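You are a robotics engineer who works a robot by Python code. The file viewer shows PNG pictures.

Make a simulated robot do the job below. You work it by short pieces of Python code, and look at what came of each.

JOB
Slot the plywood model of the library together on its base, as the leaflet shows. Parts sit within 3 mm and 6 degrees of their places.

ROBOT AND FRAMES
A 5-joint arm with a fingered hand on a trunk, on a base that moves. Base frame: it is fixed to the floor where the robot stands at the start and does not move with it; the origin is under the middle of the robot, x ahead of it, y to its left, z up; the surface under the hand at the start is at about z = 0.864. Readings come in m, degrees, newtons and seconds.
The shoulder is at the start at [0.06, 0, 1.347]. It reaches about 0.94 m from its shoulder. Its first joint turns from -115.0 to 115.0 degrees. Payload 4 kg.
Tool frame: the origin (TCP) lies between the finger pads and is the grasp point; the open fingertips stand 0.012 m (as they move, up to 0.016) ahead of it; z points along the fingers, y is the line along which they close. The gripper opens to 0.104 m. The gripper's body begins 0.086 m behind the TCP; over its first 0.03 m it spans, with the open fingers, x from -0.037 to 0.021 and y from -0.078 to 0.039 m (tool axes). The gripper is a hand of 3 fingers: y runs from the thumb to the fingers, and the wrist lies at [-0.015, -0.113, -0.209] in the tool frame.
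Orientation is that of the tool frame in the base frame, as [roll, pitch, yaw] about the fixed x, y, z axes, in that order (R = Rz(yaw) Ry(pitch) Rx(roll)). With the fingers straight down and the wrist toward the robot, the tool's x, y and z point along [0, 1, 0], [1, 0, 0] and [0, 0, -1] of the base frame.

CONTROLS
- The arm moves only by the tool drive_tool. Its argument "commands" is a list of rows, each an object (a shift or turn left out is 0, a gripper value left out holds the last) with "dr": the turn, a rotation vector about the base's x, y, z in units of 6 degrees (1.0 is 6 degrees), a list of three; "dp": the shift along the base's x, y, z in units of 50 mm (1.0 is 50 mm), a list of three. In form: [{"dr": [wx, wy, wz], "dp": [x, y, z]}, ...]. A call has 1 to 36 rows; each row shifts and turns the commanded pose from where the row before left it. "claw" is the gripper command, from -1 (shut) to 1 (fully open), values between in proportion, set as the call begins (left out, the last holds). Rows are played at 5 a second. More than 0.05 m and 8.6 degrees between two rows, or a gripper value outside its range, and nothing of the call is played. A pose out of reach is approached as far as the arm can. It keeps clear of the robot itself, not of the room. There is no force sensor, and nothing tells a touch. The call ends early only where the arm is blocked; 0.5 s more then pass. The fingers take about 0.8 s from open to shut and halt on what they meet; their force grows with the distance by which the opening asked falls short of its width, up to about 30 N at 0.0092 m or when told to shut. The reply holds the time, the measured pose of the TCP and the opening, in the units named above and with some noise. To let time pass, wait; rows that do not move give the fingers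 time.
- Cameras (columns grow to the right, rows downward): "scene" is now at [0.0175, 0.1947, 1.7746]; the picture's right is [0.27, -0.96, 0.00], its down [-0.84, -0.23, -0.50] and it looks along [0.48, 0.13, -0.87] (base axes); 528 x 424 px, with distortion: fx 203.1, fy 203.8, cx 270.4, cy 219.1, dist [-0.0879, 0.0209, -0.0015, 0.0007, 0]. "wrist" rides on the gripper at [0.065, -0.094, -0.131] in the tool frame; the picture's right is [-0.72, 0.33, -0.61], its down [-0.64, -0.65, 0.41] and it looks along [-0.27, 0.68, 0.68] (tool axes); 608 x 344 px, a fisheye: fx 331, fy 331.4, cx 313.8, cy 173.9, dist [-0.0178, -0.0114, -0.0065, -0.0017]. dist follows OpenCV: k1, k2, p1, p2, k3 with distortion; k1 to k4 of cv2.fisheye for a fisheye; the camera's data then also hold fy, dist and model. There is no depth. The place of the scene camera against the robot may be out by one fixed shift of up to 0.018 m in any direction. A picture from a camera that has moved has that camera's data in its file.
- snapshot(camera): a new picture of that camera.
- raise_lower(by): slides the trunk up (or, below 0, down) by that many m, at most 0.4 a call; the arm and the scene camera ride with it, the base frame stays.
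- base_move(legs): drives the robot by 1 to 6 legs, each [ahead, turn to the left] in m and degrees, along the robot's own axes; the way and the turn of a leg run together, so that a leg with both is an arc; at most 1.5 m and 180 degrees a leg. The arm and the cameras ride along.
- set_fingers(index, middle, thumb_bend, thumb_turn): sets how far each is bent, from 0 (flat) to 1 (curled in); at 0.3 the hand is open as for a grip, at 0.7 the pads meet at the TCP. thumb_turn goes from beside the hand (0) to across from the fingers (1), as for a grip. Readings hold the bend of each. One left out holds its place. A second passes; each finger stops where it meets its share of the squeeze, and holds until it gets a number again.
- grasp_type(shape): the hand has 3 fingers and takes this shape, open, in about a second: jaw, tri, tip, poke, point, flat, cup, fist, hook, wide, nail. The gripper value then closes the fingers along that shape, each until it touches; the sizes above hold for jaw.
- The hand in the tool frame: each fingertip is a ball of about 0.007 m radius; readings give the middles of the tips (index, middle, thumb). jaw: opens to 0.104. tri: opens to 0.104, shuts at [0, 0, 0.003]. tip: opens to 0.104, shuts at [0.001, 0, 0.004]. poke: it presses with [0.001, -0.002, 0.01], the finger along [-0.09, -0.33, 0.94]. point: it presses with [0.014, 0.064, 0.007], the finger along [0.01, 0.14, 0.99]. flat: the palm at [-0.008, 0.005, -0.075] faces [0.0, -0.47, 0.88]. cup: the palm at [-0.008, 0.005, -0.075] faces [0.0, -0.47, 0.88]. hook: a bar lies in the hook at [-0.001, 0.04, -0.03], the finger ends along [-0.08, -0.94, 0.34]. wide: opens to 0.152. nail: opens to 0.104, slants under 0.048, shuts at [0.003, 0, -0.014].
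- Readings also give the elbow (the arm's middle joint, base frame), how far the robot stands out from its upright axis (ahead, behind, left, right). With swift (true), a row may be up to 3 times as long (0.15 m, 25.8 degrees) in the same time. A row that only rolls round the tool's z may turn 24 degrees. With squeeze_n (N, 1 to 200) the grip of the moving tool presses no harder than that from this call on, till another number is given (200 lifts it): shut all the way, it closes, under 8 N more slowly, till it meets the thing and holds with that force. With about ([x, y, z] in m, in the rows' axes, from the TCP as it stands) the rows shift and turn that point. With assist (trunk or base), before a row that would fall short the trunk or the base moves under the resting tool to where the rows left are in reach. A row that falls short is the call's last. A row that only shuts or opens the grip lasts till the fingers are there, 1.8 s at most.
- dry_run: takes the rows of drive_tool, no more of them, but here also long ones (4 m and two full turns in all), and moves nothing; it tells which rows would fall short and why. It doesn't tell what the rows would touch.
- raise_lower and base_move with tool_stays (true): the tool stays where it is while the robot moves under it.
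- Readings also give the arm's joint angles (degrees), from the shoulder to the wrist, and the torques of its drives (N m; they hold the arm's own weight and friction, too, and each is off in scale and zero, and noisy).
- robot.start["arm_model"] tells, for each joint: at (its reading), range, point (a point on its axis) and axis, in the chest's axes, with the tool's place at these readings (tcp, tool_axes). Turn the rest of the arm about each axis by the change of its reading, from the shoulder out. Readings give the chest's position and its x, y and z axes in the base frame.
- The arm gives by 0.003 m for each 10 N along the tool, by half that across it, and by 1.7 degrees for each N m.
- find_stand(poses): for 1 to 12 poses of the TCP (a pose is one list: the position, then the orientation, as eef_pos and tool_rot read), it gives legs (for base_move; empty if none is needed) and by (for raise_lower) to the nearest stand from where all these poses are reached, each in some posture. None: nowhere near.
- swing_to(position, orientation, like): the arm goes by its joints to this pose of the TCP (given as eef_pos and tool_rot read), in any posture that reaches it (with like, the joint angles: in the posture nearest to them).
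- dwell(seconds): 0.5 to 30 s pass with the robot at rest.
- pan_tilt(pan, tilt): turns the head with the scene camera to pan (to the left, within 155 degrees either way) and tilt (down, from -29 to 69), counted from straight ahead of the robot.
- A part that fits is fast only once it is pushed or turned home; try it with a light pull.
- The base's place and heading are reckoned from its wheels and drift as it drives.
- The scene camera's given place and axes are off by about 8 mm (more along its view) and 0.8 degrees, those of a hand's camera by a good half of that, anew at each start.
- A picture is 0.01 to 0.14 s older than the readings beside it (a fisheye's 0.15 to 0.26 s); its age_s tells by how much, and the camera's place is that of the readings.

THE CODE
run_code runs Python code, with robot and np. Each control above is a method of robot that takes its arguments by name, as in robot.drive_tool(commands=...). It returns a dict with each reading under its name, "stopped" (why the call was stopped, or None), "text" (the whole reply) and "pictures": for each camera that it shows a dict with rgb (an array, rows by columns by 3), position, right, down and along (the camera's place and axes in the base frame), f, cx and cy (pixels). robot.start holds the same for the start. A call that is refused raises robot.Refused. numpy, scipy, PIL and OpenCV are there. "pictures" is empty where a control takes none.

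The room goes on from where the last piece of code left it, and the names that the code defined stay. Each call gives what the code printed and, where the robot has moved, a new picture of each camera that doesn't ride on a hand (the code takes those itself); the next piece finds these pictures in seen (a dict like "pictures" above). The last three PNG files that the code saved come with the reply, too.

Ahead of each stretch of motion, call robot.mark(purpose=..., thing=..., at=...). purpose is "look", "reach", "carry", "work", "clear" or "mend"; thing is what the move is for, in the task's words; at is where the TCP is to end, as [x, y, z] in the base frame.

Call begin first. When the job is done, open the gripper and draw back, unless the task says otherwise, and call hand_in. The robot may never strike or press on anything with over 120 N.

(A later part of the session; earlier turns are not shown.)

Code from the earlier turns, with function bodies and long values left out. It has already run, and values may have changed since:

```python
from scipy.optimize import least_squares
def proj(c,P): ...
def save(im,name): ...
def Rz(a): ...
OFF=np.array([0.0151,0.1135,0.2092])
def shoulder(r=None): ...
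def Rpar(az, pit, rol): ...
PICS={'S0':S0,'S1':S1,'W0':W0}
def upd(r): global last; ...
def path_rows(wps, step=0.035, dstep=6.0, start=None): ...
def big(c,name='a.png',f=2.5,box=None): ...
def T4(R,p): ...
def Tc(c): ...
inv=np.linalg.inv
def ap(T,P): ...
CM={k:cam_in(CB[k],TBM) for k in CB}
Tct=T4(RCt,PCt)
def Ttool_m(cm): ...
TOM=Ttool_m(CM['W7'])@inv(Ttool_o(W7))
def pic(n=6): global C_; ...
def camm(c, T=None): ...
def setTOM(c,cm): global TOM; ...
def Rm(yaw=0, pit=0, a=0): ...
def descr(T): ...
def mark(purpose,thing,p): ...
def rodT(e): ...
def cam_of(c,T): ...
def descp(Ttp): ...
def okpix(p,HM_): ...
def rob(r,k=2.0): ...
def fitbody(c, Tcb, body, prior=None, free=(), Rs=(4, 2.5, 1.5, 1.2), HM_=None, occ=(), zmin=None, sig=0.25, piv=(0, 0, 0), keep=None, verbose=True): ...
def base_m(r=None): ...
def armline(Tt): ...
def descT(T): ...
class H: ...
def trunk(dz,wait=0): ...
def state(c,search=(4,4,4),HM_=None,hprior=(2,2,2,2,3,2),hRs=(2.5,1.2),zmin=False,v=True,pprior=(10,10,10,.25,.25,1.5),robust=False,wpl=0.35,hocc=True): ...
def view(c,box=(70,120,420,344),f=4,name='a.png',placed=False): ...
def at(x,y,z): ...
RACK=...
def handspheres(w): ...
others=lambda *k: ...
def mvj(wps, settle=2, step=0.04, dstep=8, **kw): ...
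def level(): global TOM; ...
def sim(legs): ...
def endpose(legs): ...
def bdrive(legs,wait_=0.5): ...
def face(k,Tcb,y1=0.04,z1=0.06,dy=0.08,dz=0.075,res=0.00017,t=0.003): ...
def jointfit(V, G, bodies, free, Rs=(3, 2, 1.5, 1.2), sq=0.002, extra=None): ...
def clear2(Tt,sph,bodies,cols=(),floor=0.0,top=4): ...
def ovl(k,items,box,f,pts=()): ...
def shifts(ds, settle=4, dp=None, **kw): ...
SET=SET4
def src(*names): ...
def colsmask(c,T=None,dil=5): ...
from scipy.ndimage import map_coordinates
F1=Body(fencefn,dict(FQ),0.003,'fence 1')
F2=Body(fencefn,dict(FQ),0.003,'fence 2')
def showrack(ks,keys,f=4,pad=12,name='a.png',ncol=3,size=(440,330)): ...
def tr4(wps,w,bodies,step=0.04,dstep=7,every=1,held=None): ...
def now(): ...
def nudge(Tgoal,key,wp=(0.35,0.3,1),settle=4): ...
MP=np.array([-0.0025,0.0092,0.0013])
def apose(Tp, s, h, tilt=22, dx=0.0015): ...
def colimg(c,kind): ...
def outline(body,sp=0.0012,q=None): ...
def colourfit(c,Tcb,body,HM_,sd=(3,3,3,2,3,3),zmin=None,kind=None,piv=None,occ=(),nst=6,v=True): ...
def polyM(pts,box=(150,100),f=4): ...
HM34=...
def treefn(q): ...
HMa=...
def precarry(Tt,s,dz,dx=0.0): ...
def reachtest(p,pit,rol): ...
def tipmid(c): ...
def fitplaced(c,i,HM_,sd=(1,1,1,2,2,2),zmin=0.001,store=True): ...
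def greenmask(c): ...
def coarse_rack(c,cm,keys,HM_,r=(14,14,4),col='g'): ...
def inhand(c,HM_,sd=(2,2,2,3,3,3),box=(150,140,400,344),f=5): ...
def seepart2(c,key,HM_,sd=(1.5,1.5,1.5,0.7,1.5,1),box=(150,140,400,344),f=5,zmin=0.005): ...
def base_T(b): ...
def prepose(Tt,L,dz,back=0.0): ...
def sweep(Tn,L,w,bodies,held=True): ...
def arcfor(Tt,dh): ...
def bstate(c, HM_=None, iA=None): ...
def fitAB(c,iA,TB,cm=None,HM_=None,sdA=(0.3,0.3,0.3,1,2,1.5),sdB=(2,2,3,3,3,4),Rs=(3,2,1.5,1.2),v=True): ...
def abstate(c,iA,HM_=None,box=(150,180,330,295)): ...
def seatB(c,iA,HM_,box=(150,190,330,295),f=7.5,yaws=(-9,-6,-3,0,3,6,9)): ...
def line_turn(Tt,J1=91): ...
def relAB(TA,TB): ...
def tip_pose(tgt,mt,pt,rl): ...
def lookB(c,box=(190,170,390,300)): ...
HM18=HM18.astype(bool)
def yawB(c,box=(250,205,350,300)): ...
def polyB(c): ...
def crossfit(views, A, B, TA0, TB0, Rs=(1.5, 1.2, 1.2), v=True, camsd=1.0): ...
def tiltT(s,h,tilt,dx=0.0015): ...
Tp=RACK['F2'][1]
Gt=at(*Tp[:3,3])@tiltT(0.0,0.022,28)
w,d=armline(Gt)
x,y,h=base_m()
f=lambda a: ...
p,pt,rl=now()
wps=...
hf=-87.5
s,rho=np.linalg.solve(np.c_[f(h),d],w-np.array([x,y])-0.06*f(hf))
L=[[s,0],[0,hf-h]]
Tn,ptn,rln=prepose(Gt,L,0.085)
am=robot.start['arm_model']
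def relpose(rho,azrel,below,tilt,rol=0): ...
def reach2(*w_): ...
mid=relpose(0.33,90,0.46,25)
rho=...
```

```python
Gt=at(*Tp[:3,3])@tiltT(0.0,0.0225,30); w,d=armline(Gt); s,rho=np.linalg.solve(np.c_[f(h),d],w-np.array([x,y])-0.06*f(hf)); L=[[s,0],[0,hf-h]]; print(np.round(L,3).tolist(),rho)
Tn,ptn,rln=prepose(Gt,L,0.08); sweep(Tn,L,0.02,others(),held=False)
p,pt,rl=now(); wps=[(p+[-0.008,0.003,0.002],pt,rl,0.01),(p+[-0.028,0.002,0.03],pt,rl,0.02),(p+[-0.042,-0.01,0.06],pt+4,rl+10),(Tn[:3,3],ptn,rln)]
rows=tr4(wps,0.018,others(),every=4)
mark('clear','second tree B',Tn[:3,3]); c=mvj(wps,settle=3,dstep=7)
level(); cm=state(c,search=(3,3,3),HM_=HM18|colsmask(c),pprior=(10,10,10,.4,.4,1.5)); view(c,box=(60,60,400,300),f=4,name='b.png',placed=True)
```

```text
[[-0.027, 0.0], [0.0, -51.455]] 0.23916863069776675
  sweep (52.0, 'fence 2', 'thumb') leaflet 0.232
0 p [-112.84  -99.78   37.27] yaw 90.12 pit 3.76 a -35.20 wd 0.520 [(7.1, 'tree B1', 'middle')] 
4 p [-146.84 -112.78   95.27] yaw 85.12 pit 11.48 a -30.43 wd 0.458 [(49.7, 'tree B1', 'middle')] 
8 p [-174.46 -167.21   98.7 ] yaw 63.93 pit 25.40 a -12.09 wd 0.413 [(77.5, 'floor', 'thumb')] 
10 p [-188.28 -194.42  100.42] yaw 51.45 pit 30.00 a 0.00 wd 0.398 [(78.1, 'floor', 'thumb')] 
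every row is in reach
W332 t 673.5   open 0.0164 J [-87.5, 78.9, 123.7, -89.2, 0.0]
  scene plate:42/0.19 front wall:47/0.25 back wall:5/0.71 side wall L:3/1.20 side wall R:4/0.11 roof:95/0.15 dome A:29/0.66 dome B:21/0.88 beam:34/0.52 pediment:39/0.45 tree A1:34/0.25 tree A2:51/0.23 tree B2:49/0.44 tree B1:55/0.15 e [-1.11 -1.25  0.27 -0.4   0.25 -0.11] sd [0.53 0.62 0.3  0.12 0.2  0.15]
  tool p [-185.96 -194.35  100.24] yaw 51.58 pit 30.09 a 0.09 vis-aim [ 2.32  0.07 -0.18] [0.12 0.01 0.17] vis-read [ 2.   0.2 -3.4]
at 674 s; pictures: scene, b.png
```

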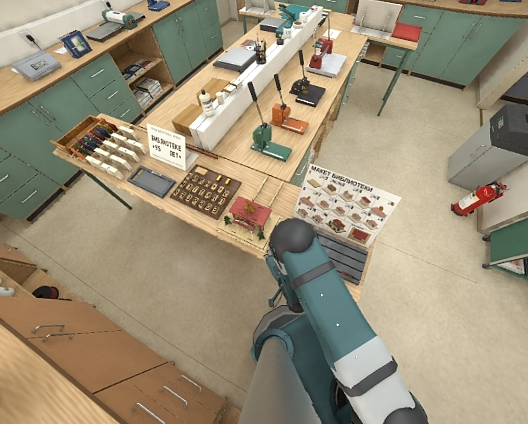

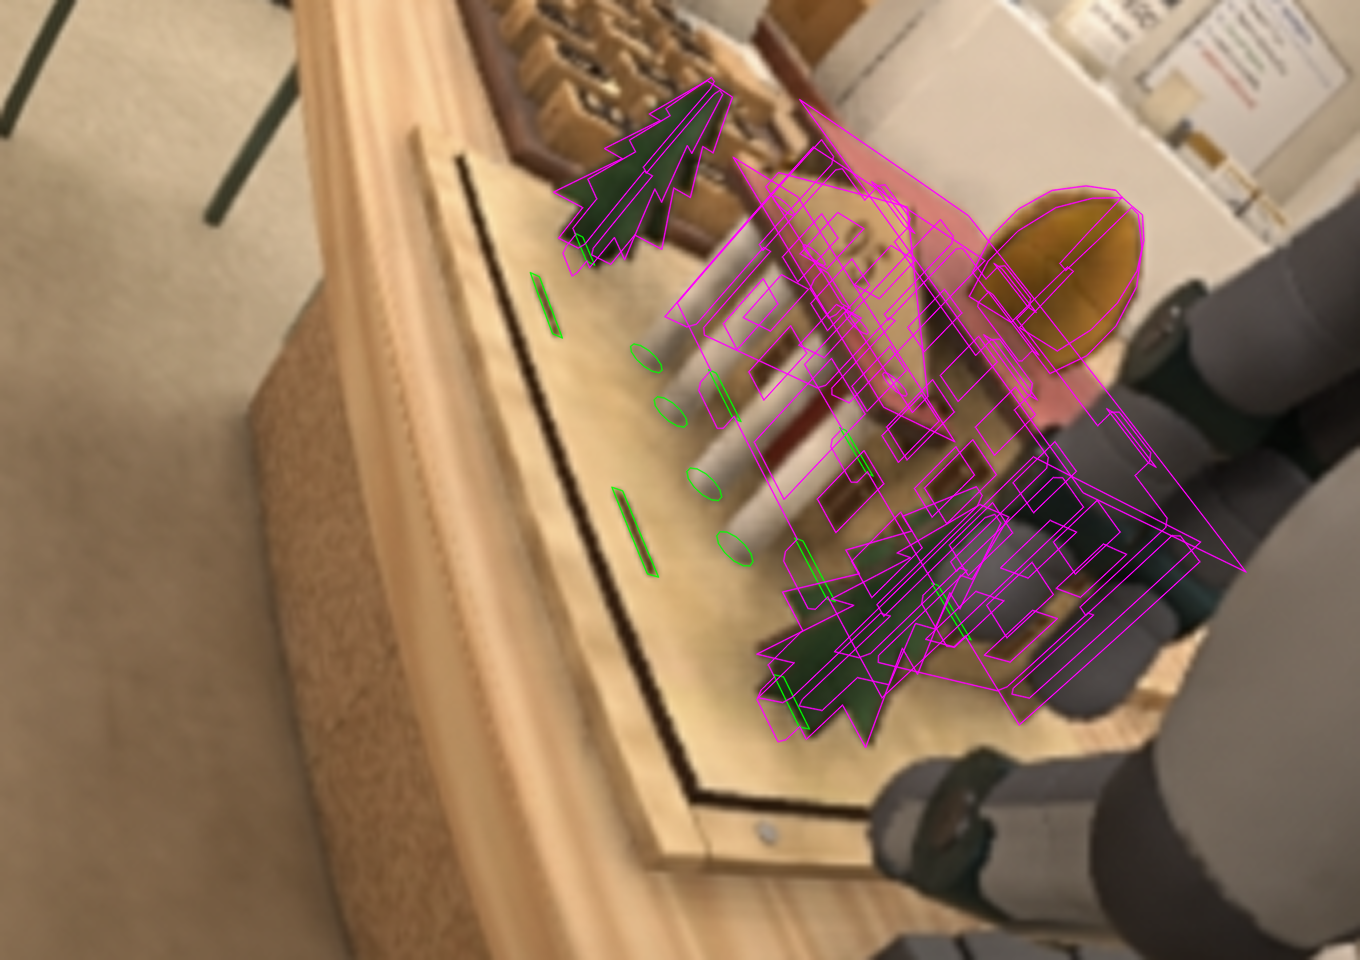

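```python
level(); x,y,h=base_m(); s,rho=np.linalg.solve(np.c_[f(h),d],w-np.array([x,y])-0.06*f(hf)); print(s,rho,hf-h)
mark('reach','fence',Gt[:3,3]); c=bdrive([[s,(hf-h)*0.0],[0,(hf-h)/1.03]]); print(now())
cm=coarse_rack(c,camm(c),['F2'],HM18,r=(24,30,0),col='r'); CM[c['name']]=cm; print(descr(Ttool_m(cm))); showrack([c['name']],['F2'],ncol=1,size=(1200,900)); big(c,'b.png',2)
```

```text
-0.028138689033571956 0.23718509031074583 -51.56494480247478
W333 t 677.0   base [ -0.4977  -0.5147 -35.9351] -> [ -0.5193  -0.4973 -85.4166]
(array([-0.0747, -0.5275,  0.1002]), np.float64(29.669980272981114), np.float64(0.14383525142475562))
  coarse [[515.0, 3.0, -3.0, 0.0], [506.0, 1.5, -3.0, 0.0], [490.0, 0.0, -1.5, 0.0]] 616
p [ -71.68 -530.49  100.17] yaw 1.74 pit 29.67 a 0.12
at 677 s; pictures: scene, a.png, b.png
```

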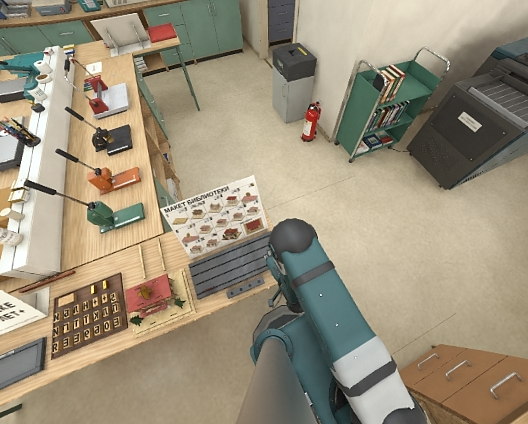

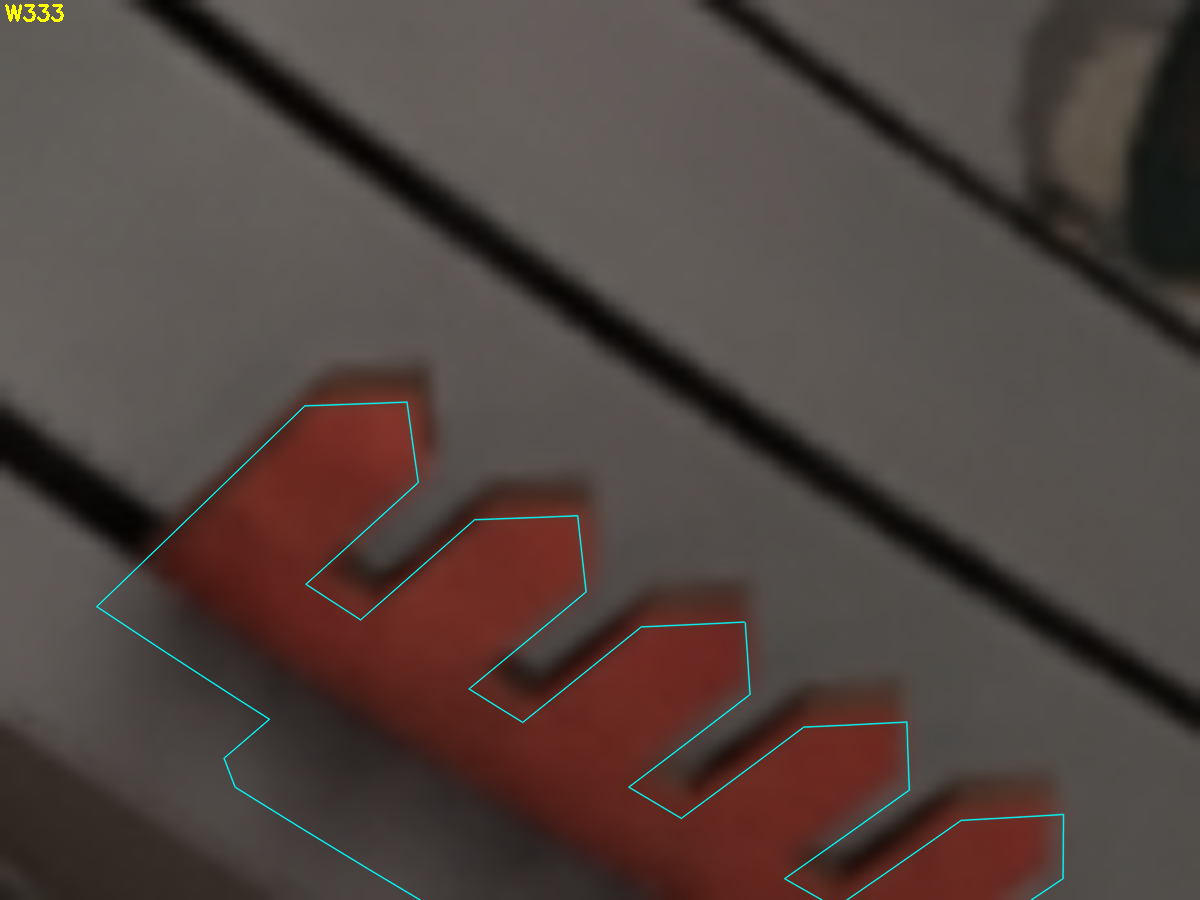

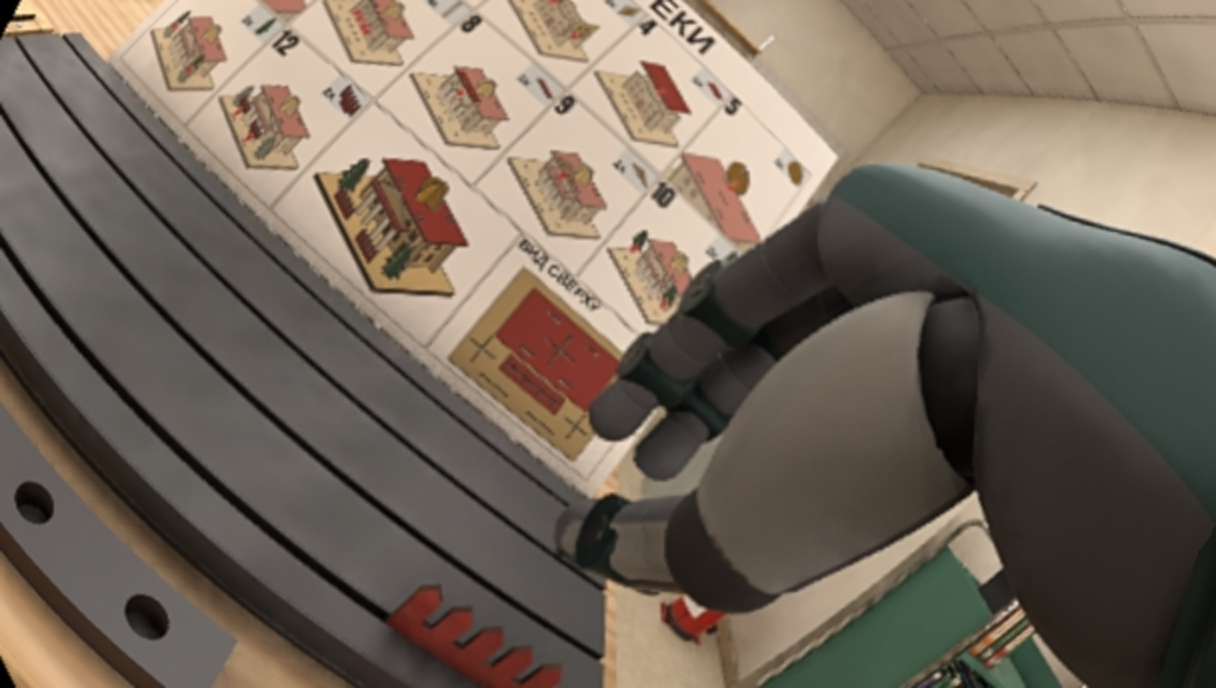

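```python
print(F2.q, F1.q is F2.q); import inspect
b,Tp=RACK['F2']; k1=c['name']; T1=Tc(cm)
Tb,o,_=fitbody(c,inv(Tp)@T1,b,prior=(3,3,1,0.3,1.5,2),Rs=(3,2,1.5),HM_=HM18,zmin=0.004,free=('zr','zs','H','p','w')); T1=Tp@Tb
Vs=[(k1,T1,'f',HM18,0.005,0.0,[])]
for k in ('W295','W296'):
    cc=PICS[k]; cm2=coarse_rack(cc,CM[k],['F2'],HM34,r=(8,8,0),col='r'); Vs.append((k,Tc(cm2),'f',HM34,0.005,3.0,[]))
out,cams,O=jointfit(Vs,{'f':[b,Tp,(0.5,0.5,0.5,0.5,1.5,1.5)]},[b],['zr','zs','H','p','w'],Rs=(2,1.5,1.2,1.2))
ims=[]
for v,o,cb in zip(Vs,O,cams):
    q=proj(cb,[[0,0,0.018]])[0]; x0=int(q[0]-60); y0=int(min(q[1]-40,264)); ims.append(ovl(v[0],[(b,Tc(cb),(0,255,255))],(x0,y0,x0+120,y0+80),6,[o]))
save(np.vstack([np.hstack(ims[:2]),np.hstack([ims[2],ims[2]*0])]),'a.png')
```

```text
{'p': 12.0, 'w': 4.0, 'zs': 26.0, 'H': 31.0, 'zr': 13.0, 'tl': 8.0} False
  fit fence 2 n 98 mad 0.19 e [ 0.73 -0.87  0.37  0.16 -0.49 -0.9 ] sd [1.59 0.77 0.94 0.29 1.19 0.79] {'zr': 12.98, 'zs': 25.96, 'H': 32.54, 'p': 11.52, 'w': 4.89}
  coarse [[456.0, 2.5, -0.5, 0.0], [430.0, 2.5, 1.0, 0.0], [420.0, 2.5, -2.0, 0.0]] 580
  coarse [[468.0, 2.5, -2.0, 0.0], [444.0, 2.5, -3.5, 0.0], [418.0, 1.0, 1.0, 0.0]] 580
[('W333', 'f', 99, 0.11), ('W295', 'f', 139, 0.11), ('W296', 'f', 190, 0.14)]
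{'zr': (12.99, np.float64(2.0)), 'zs': (25.77, np.float64(0.66)), 'H': (34.33, np.float64(0.74)), 'p': (11.59, np.float64(0.06)), 'w': (5.8, np.float64(0.05))}
  f p [ -71.1  -546.41    1.51] rot [-0.81  0.13 -0.01] sd [0.42 0.24 0.47 0.36 0.26 0.19]
at 677 s; pictures: a.png
```

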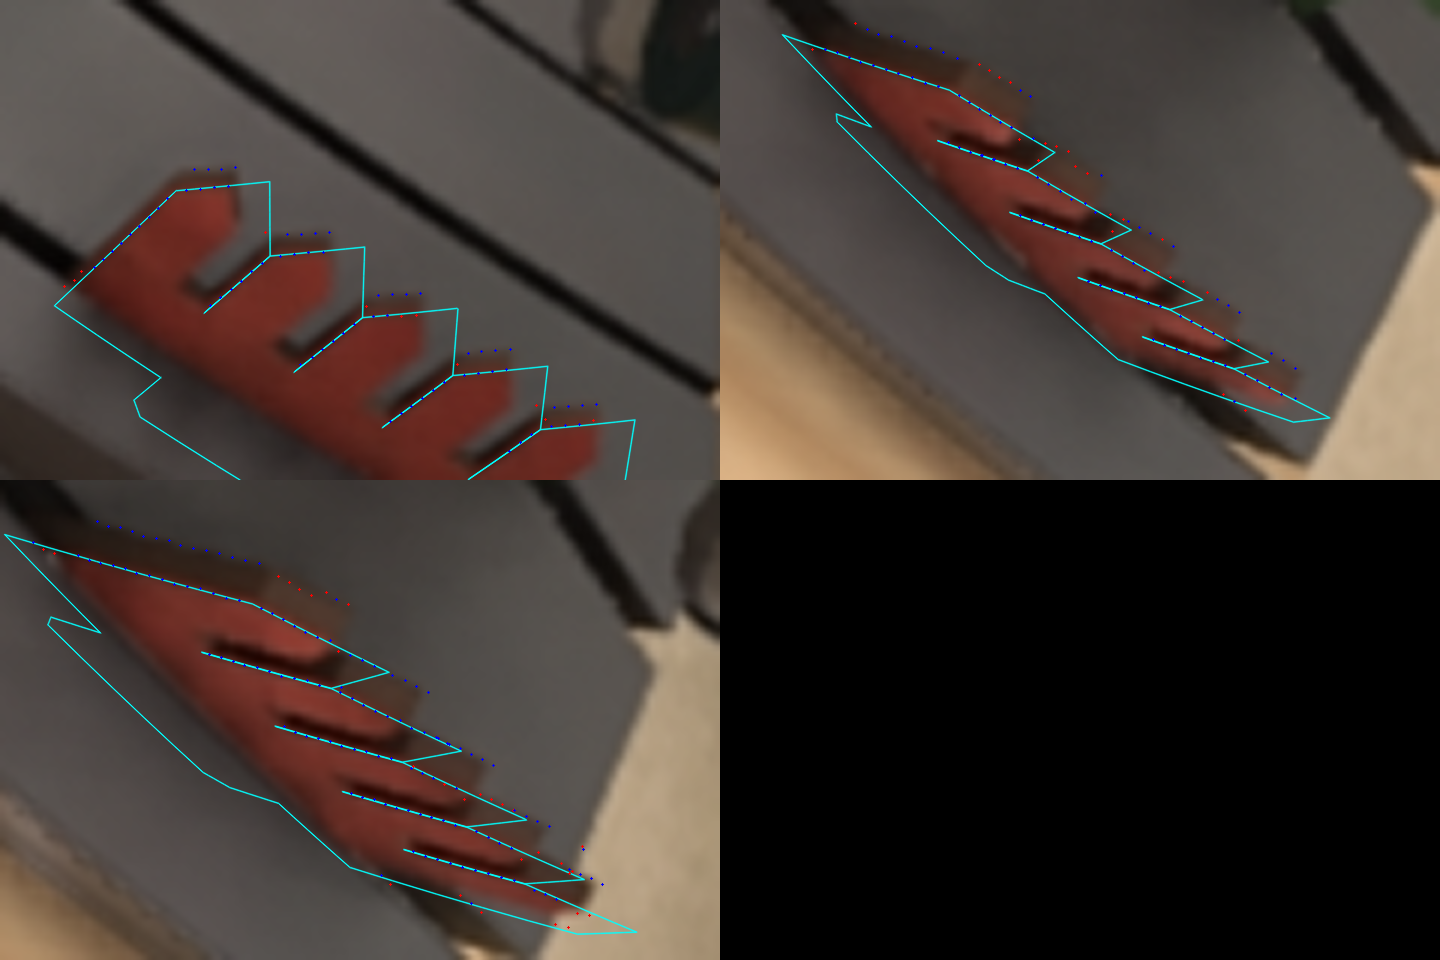

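```python
b.q=dict(p=11.55,w=4.0,zs=26.0,H=31.0,zr=14.0,tl=8.0); Tf=at(-0.0711,-0.5464+0.0017,0.0015)
save(np.vstack([face(k,inv(Tf)@Tc_,y1=0.036,z1=0.04,dy=0.072,dz=0.042,res=0.00006) for k,Tc_ in ((k1,T1),('W296',out['f']@Tc(cams[2])))]),'a.png')
```

```text
at 677 s; pictures: a.png
```

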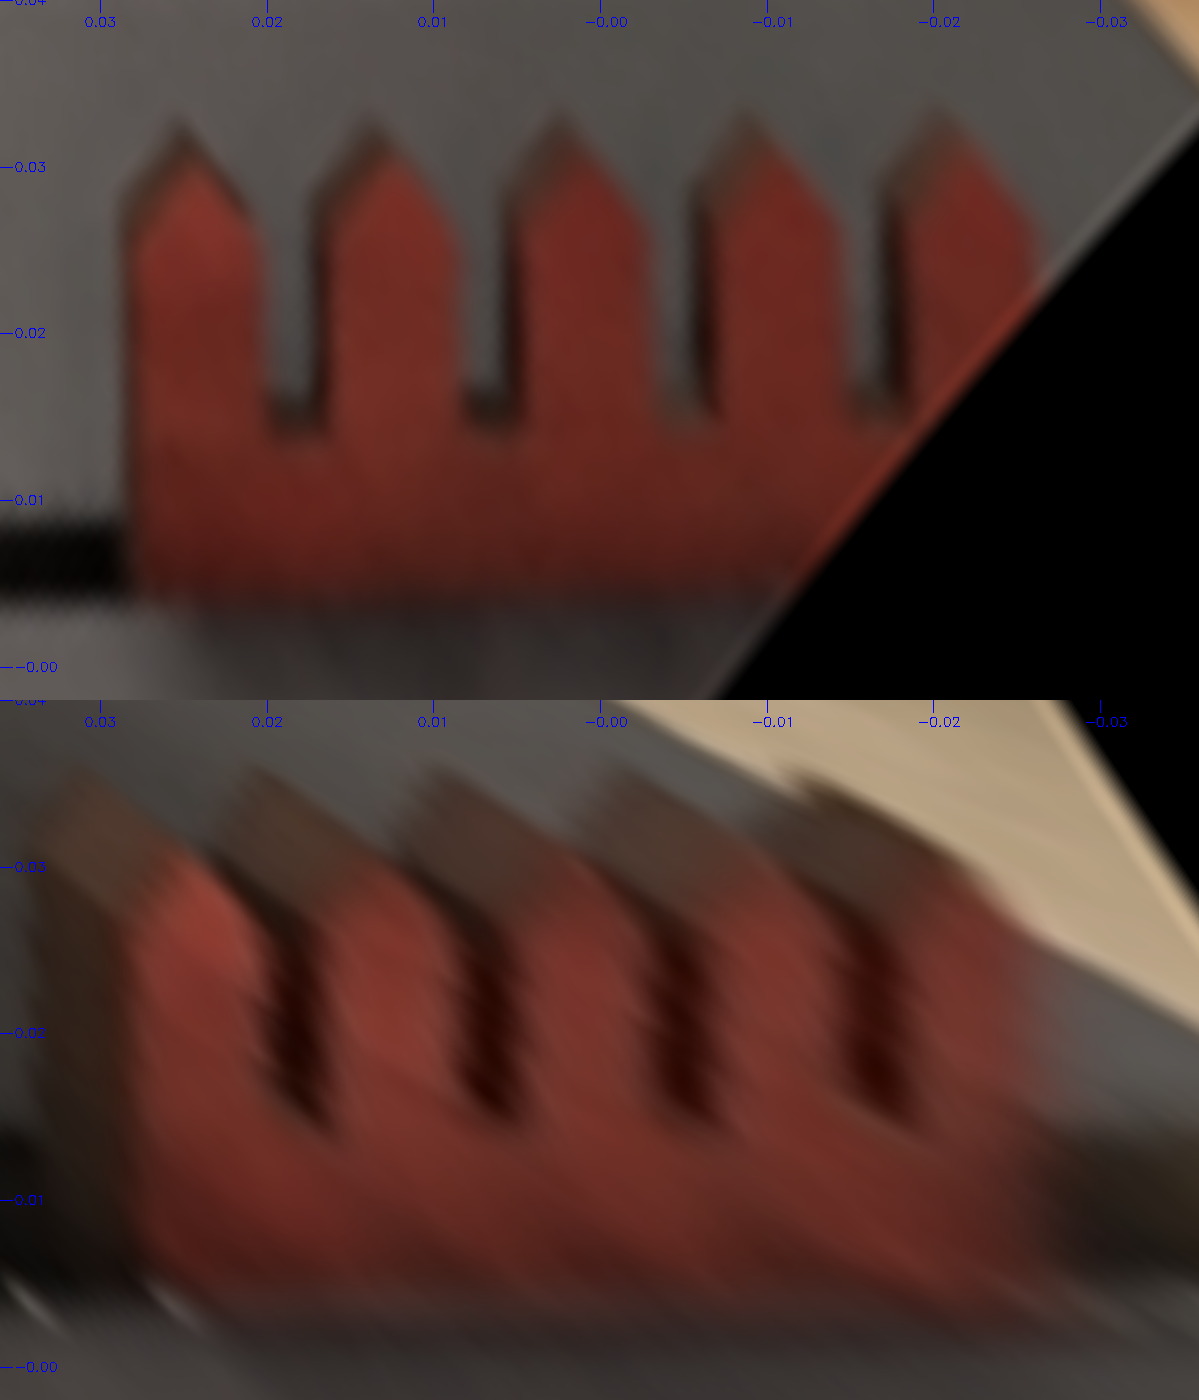

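```python
for F_ in (F1,F2): F_.q=dict(p=11.5,w=4.0,zs=26.0,H=31.0,zr=14.0,tl=8.0); F_.piv=(0,0,0.02)
Tf=at(-0.0711,-0.5435,0.0015); Tb,o,_=fitbody(c,inv(Tf)@T1,b,prior=(2,2,2,0.3,1.0,1.5),Rs=(1.5,1.2),HM_=HM18,zmin=0.005); Tt=Tb@inv(Tct); print('tool in part',descr(Tt))
Tf=at(-0.0707,-0.5456,-0.0003); cm=cam_of(c,Tf@Tb); CM[c['name']]=cm; setTOM(c,cm); level(); RACK['F2']=(b,Tf); RACK['F1']=(F1,at(-0.0707,-0.235,-0.0003)); print(base_m(),now())
def hand2(yf,yt):
    P,r_,n=handspheres(0.023+2*(yf-0.019)); P2,r2,n2=handspheres(0.023+2*(-yt-0.020)); k=np.array([x=='thumb' for x in n]); P=P.copy(); P[k]=P2[k]; return P,r_,n
pg,pit,rol,Tg=apose(Tf,0.0,0.0228,tilt=30)
for dx in (-0.003,0): print(clear2(at(dx,0,0)@Tg,hand2(0.025,-0.006),others(),SET,floor=0.0035,top=3))
```

```text
fit fence 2 n 129 mad 0.23 e [-1.34  0.04  1.25 -0.04  0.03  0.7 ] sd [0.76 0.42 0.78 0.27 0.68 0.44] 
tool in part p [ 0.75 14.02 97.  ] yaw 1.99 pit 29.20 a -0.01
(np.float64(-0.5146202962200603), np.float64(-0.5029103586610139), np.float64(-85.22711310795778)) (array([-0.0699, -0.5316,  0.0967]), np.float64(29.669980272981114), np.float64(0.14383525142475562))
p [ -77.82 -543.03   19.08] yaw -0.68 pit 29.99 a 1.37 pit,rol [30.   1.3] roll in plate 1.2
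[(2.5, 'floor', 'thumb'), (4.8, 'fence 2', 'thumb'), (255.2, 'fence 1', 'camera')]
[(1.8, 'fence 2', 'thumb'), (2.5, 'floor', 'thumb'), (253.4, 'fence 1', 'camera')]
at 677 s; pictures: none, as the robot has not moved
```

```python
mark('reach','fence',pg); r=upd(robot.set_fingers(index=0.55,middle=0.55,thumb_bend=0.70)); print(r['fingertips'],r['bend'])
wps=[(pg+[-0.003,0,0.03],pit,rol,0.025)]; c=mvj(wps,settle=4,dstep=7); big(c,'b.png',4,(150,130,420,344))
T=seepart2(c,'F2',HM18|HMa,sd=(2,2,2,0.5,1,1),box=(170,210,330,344),f=7,zmin=0.005)
```

```text
[[0.0068, 0.0261, 0.0039], [-0.0111, 0.0255, 0.0045], [0.0006, -0.0073, 0.0024]] [0.55, 0.55, 0.73, 1.0]
W334 t 679.5   open 0.0197 J [-86.0, 88.1, 116.8, -92.1, 1.3]
  fit fence 2 n 67 mad 0.46 e [-0.1  -0.04  1.23  0.06 -0.44  0.05] sd [0.86 0.41 0.66 0.5  1.13 0.71] 
   fence 2 p [ -71.15 -544.43   -0.48] rot [-0.18 -0.71 -0.59]
  tips in part [[14.9, 10.1, 58.3], [16.1, -8.2, 58.2], [-14.8, 3.8, 43.0]] tool p [-9.66  3.19 48.65] yaw 0.10 pit 29.55 a 1.57
at 680 s; pictures: scene, b.png, a.png
```

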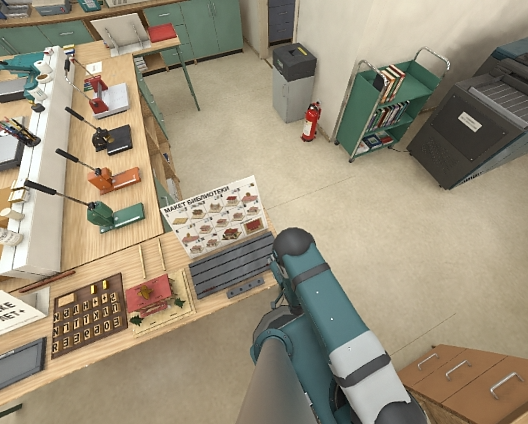

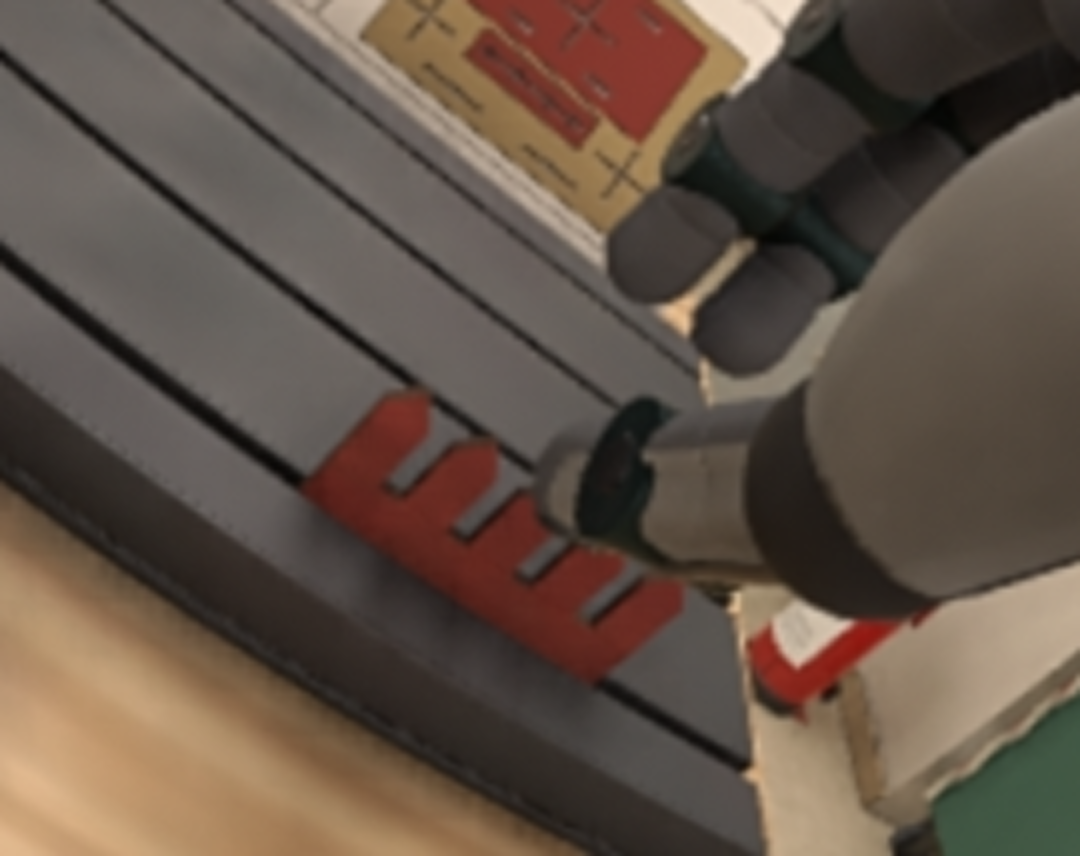

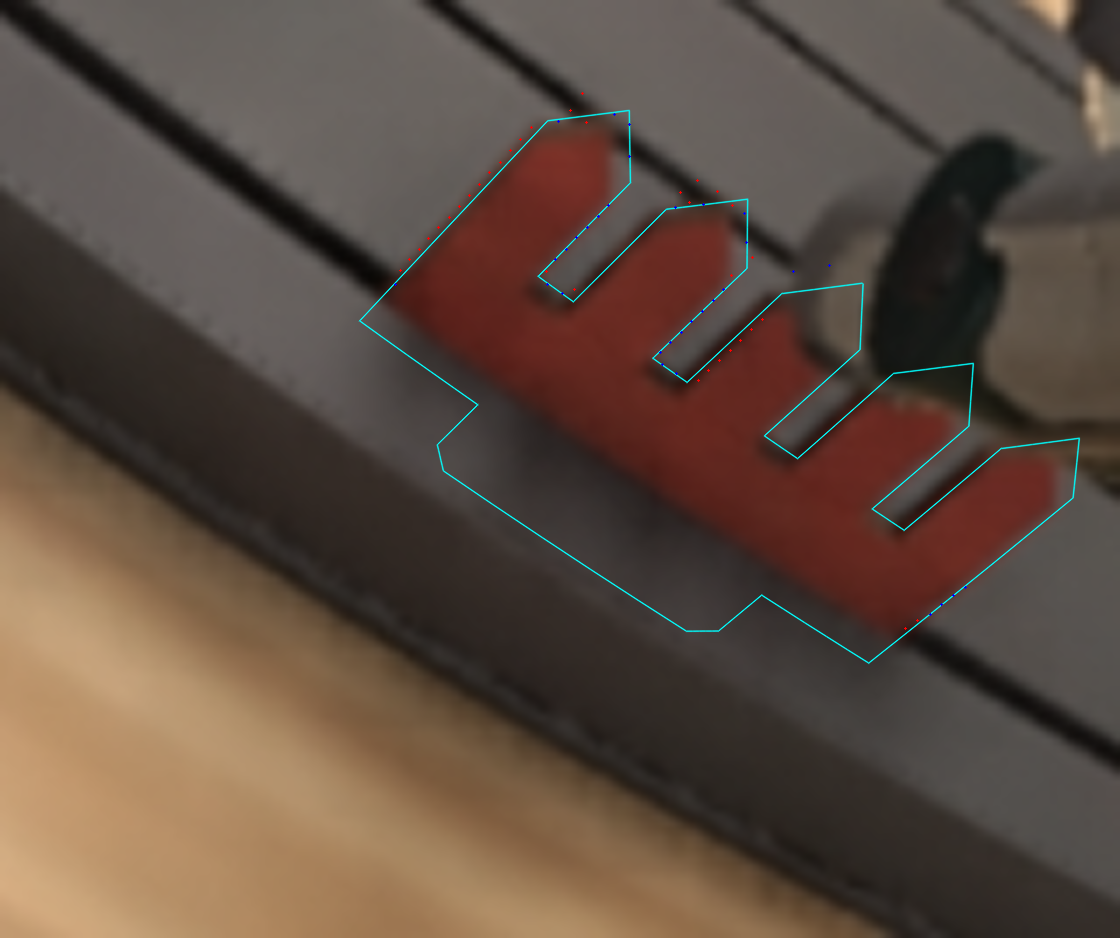

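```python
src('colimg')
HMf=polyM([(525,480),(545,430),(620,385),(690,395),(700,360),(685,320),(640,310),(598,265),(610,205),(700,80),(790,0),(1830,0),(1830,860),(1080,860),(950,640),(850,630),(770,592),(660,585),(560,545),(530,515)],box=(150,130),f=4)
def redfit(c,Tcb,body,HM_,sd=(2,2,2,1,2,2),zmin=None,nst=4,piv=(0,0,0.02)):
    # edges of the red face only, located on the colour image at half height
    im=np.clip(colimg(c,'red'),0,None); P,N=outline(body); k=np.ones(len(P),bool) if zmin is None else P[:,1]>zmin; P,N=P[k],N[k]; pv=at(*piv)
    Tcb=colourfit(c,Tcb,body,HM_,sd=sd,zmin=zmin,nst=nst,piv=piv,v=False) if nst else Tcb
    P3=np.c_[np.full(len(P),np.sign(Tcb[0,3])*body.t/2),P]; T3=np.c_[np.zeros(len(P)),-N[:,1],N[:,0]]; N3=np.c_[np.zeros(len(P)),N]; pr=np.r_[np.array(sd[:3])*1e-3,np.radians(sd[3:])]; x=np.zeros(6); Tof=lambda x: inv(pv@rodT(x)@inv(pv))@Tcb
    rgb=c['rgb'].astype(np.float32); red=rgb[...,0]-0.5*(rgb[...,1]+rgb[...,2]); oo=np.arange(-2.5,2.51,0.25)
    for it in range(3):
        cb=cam_of(c,Tof(x)); a=proj(cb,P3); n=proj(cb,P3+N3*1e-4)-a; tg=proj(cb,P3+T3*1e-4)-a; m=np.c_[tg[:,1],-tg[:,0]]; m*=np.sign((m*n).sum(1))[:,None]/np.linalg.norm(m,axis=1)[:,None]
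        Q=a[:,None]+oo[None,:,None]*m[:,None]; pf=map_coordinates(red,[Q[...,1],Q[...,0]],order=3,mode='nearest'); g=-(pf[:,4:]-pf[:,:-4]); j=np.clip(g.argmax(1),1,g.shape[1]-2); i=np.arange(len(a)); A_,B_,D_=g[i,j-1],g[i,j],g[i,j+1]
        off=oo[2:-2][j]+0.125*(A_-D_)/(A_-2*B_+D_-1e-9); ok=okpix(a,HM_)&(B_>6)&(np.abs(off)<1.8); q=a+off[:,None]*m
        fr=lambda x:((proj(cam_of(c,Tof(x)),P3[ok])-q[ok])*m[ok]).sum(1)
        s=least_squares(lambda x:np.r_[rob(fr(x[:6]*pr)/0.3+x[6]*0)*0.5,x[:6],x[6]],np.r_[x/pr,0]); x=s.x[:6]*pr
    r=fr(x); sd_=np.sqrt(np.diag(inv(s.jac.T@s.jac)))[:6]*np.array(sd); print('  red fit n',ok.sum(),'mad %.2f mean %.2f'%(np.median(np.abs(r)),r.mean()),'sd',sd_.round(2)); return Tof(x),dict(q=q[ok],r=r)
def seefence(c,key,HM_,Tcb=None,box=(170,210,330,344),f=7,sd=(2,2,2,0.5,1,1)):
    cm=camm(c); CM[c['name']]=cm; b,Tp=RACK[key]; Tcb,o=redfit(c,inv(Tp)@Tc(cm) if Tcb is None else Tcb,b,HM_,sd=sd,zmin=0.0055); T=Tc(cm)@inv(Tcb); RACK[key]=(b,T); Tt=Tcb@inv(Tct)
    print('  ',b.name,descT(T)); print('  tips in part',(ap(Tt,np.array(c['r']['fingertips']))*1e3).round(1).tolist(),'MP',(ap(Tt,MP)*1e3).round(1),'tool',descr(Tt)); save(ovl(c['name'],[(b,Tcb,(0,255,255))],box,f,[o]),'a.png'); return Tcb
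RACK['F2']=(b,Tf); Tcb=seefence(c,'F2',HMf)
T0,o=redfit(PICS['W333'],inv(Tf)@Tc(CM['W333']),b,HM18,zmin=0.0055,sd=(2,2,2,0.5,1,1)); print('W333',descr(T0@inv(Tct)),'moved by readings',((Ttool_m(camm(c))-Ttool_m(camm(PICS['W333'])))[:3,3]*1e3).round(1))
```

```text
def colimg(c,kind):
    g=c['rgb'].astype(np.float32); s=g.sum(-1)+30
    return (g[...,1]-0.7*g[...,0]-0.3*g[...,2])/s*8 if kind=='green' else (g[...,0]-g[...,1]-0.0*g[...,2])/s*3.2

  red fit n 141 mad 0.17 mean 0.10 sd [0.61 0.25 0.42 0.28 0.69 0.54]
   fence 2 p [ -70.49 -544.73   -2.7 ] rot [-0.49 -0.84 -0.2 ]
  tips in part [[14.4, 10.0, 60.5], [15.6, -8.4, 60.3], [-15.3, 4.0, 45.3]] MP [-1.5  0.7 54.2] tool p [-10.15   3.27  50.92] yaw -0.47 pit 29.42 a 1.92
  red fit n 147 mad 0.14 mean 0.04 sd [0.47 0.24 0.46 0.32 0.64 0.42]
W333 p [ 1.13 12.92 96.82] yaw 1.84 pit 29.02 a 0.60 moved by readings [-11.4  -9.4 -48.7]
at 680 s; pictures: a.png
```

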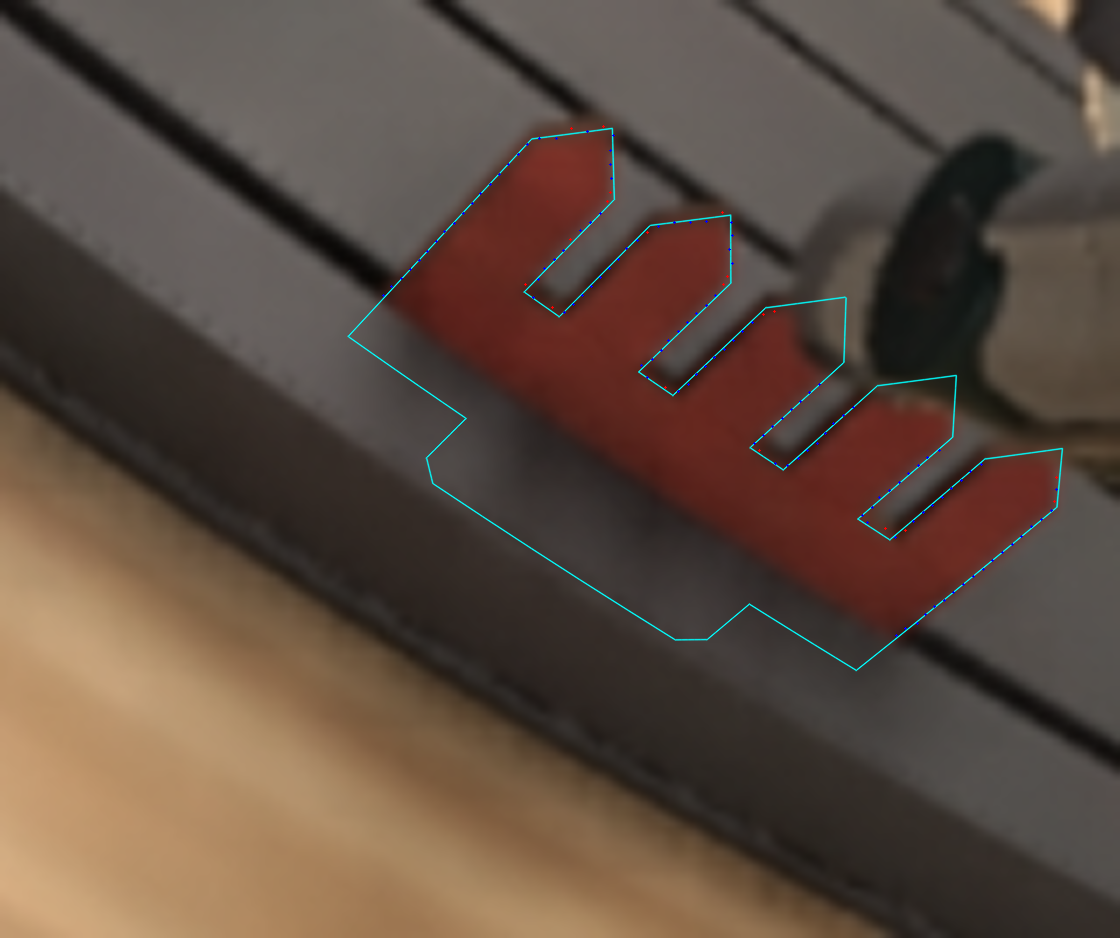

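```python
c=shifts([(2.7,-0.7,-9)],settle=2); c=trunk(-21.5,0.5); Tcb=seefence(c,'F2',HMf,box=(210,180,370,314))
```

```text
W335 t 680.3  tq [-0.43, -15.23, 1.87, -1.17, 0.09]
W336 t 681.8   trunk -21.5 read -21.9 dJ [0. 0. 0. 0. 0.] tq [-0.38, -15.22, 1.64, -1.1, 0.09]
  red fit n 78 mad 0.24 mean 0.13 sd [0.75 0.28 0.39 0.34 0.86 0.85]
   fence 2 p [ -69.66 -545.02   -3.76] rot [-0.78 -1.24 -0.99]
  tips in part [[16.0, 8.9, 31.5], [17.3, -9.4, 31.2], [-13.9, 2.8, 16.5]] MP [ 0.1 -0.4 25.3] tool p [-8.64  2.05 22.07] yaw -0.12 pit 28.84 a 2.24
at 682 s; pictures: scene, a.png
```

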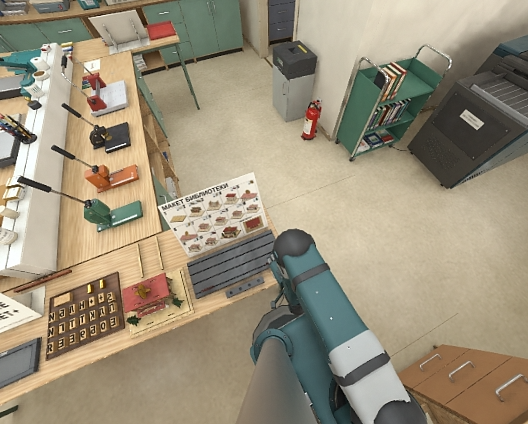

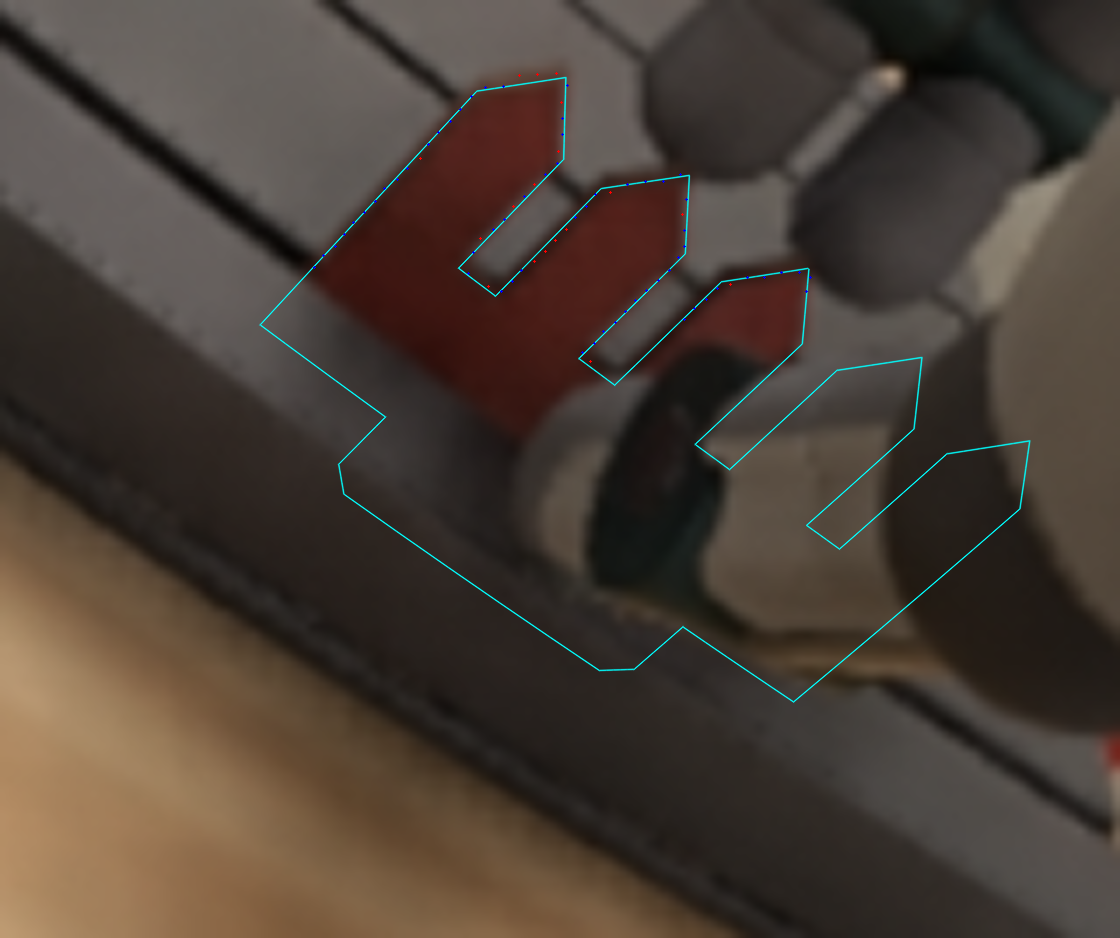

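```python
c=shifts([(0.8,0,-3.0)],settle=2); print(c['r']['joint torques'])
r=upd(robot.set_fingers(index=0.66,middle=0.655,thumb_bend=0.76)); r=upd(robot.dwell(seconds=0.5)); c=pic(); print(r['time'],r['bend'],r['fingertips'])
Tcb=seefence(c,'F2',HMa,box=(210,180,370,314),sd=(1.5,1.5,1.5,2,3,3))
```

```text
W337 t 682.8  tq [-0.17, -15.09, 1.53, -1.01, 0.02]
[-0.17, -15.09, -1.27, 1.53, -0.05, -1.01, 0.02]
684.6 [0.61, 0.62, 0.75, 1.0] [[0.006, 0.017, 0.0058], [-0.0104, 0.0168, 0.0049], [0.0025, 0.0032, -0.002]]
  red fit n 51 mad 0.23 mean 0.13 sd [0.98 0.35 0.8  0.59 1.84 1.15]
   fence 2 p [ -68.08 -545.54   -4.56] rot [-1.55 -5.65 -1.3 ]
  tips in part [[11.7, 8.5, 22.3], [11.5, -7.9, 22.2], [-4.0, 4.6, 23.5]] MP [ 2.9 -0.2 22.7] tool p [-6.04  2.25 20.19] yaw -0.07 pit 24.51 a 2.96
at 685 s; pictures: scene, a.png
```

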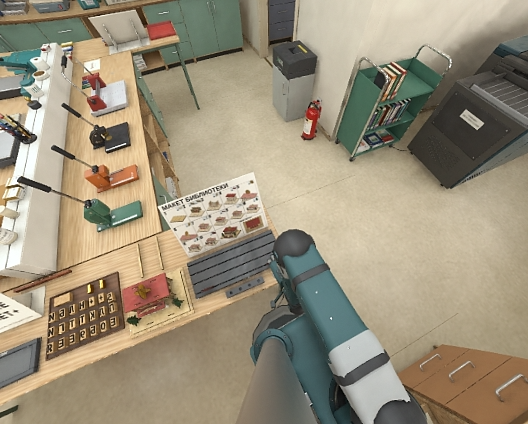

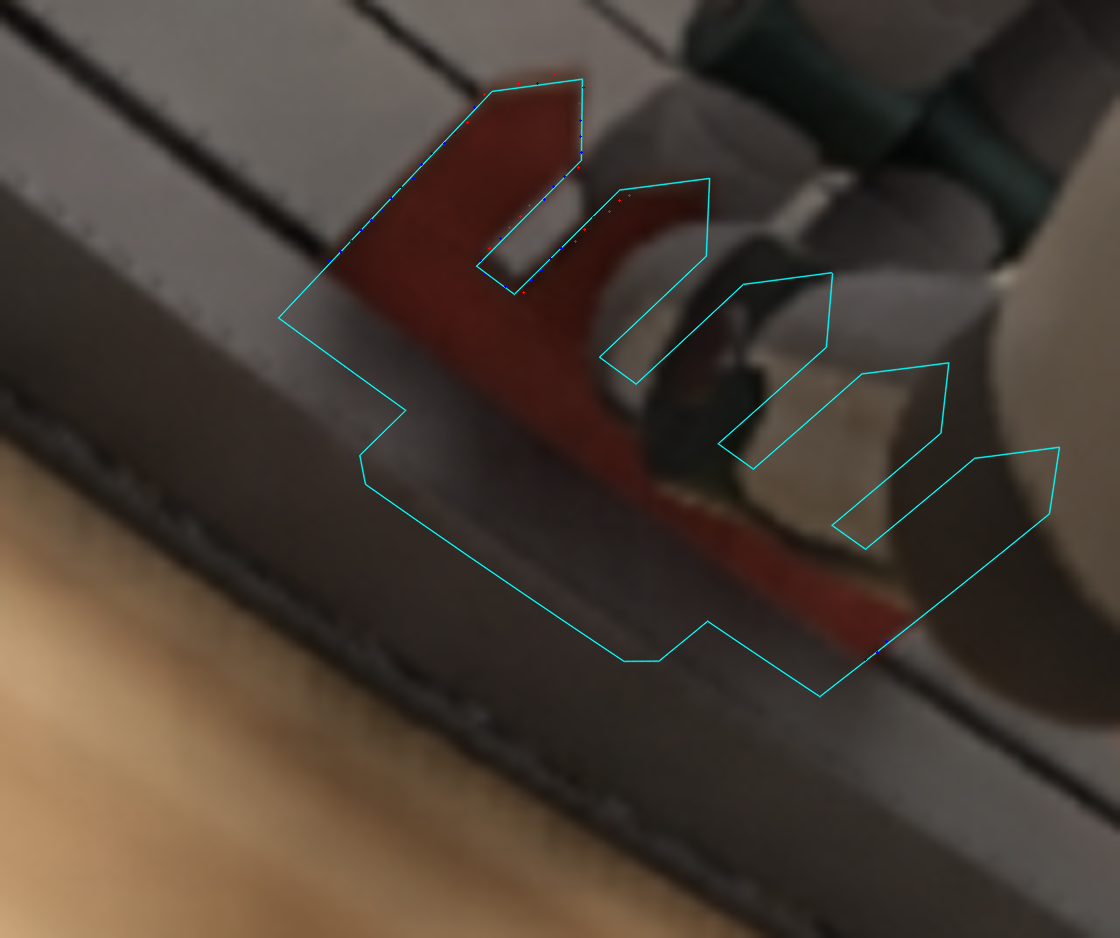

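```python
H.body=F2; H.Tcb=Tcb; H.goal=at(-0.10987,-0.048,0); RACK.pop('F2')
mark('carry','fence',[-0.118,-0.046,0.03]); c=trunk(42,0.5)
def fhand(c,sd=(1.5,1.5,1.5,3,4,4),nst=4,box=(210,180,370,314),HM_=None,zmin=None):
    H.Tcb,H.o=redfit(c,H.Tcb,H.body,HMa if HM_ is None else HM_,sd=sd,nst=nst,zmin=zmin); H.Ttp=Tct@inv(H.Tcb); print('  ',descp(H.Ttp)); tipmid(c); save(ovl(c['name'],[(H.body,H.Tcb,(0,255,255))],box,7,[H.o]),'a.png')
fhand(c); print(c['r']['fingertips']); save(face(c['name'],H.Tcb,y1=0.034,z1=0.036,dy=0.068,dz=0.05,res=0.00006),'b.png')
```

```text
W339 t 686.1   trunk 42 read 40.7 dJ [ 0.  -0.4  0.5 -0.1  0. ] tq [-0.38, -15.06, 1.64, -1.09, 0.09]
  red fit n 1 mad 0.01 mean -0.01 sd [1.37 1.5  1.26 2.67 3.77 3.57]
   in hand (fwd,left,up) [ -2.91  -3.49 -21.31] rot xyz [-3.49 23.38  0.03]
  tips in part [[9.2, 8.3, 22.0], [8.6, -8.1, 21.7], [-3.3, 3.5, 22.6]] mid 2.80
[[0.006, 0.0141, 0.0053], [-0.0104, 0.0137, 0.0044], [0.0014, 0.003, -0.0005]]
at 686 s; pictures: scene, a.png, b.png
```

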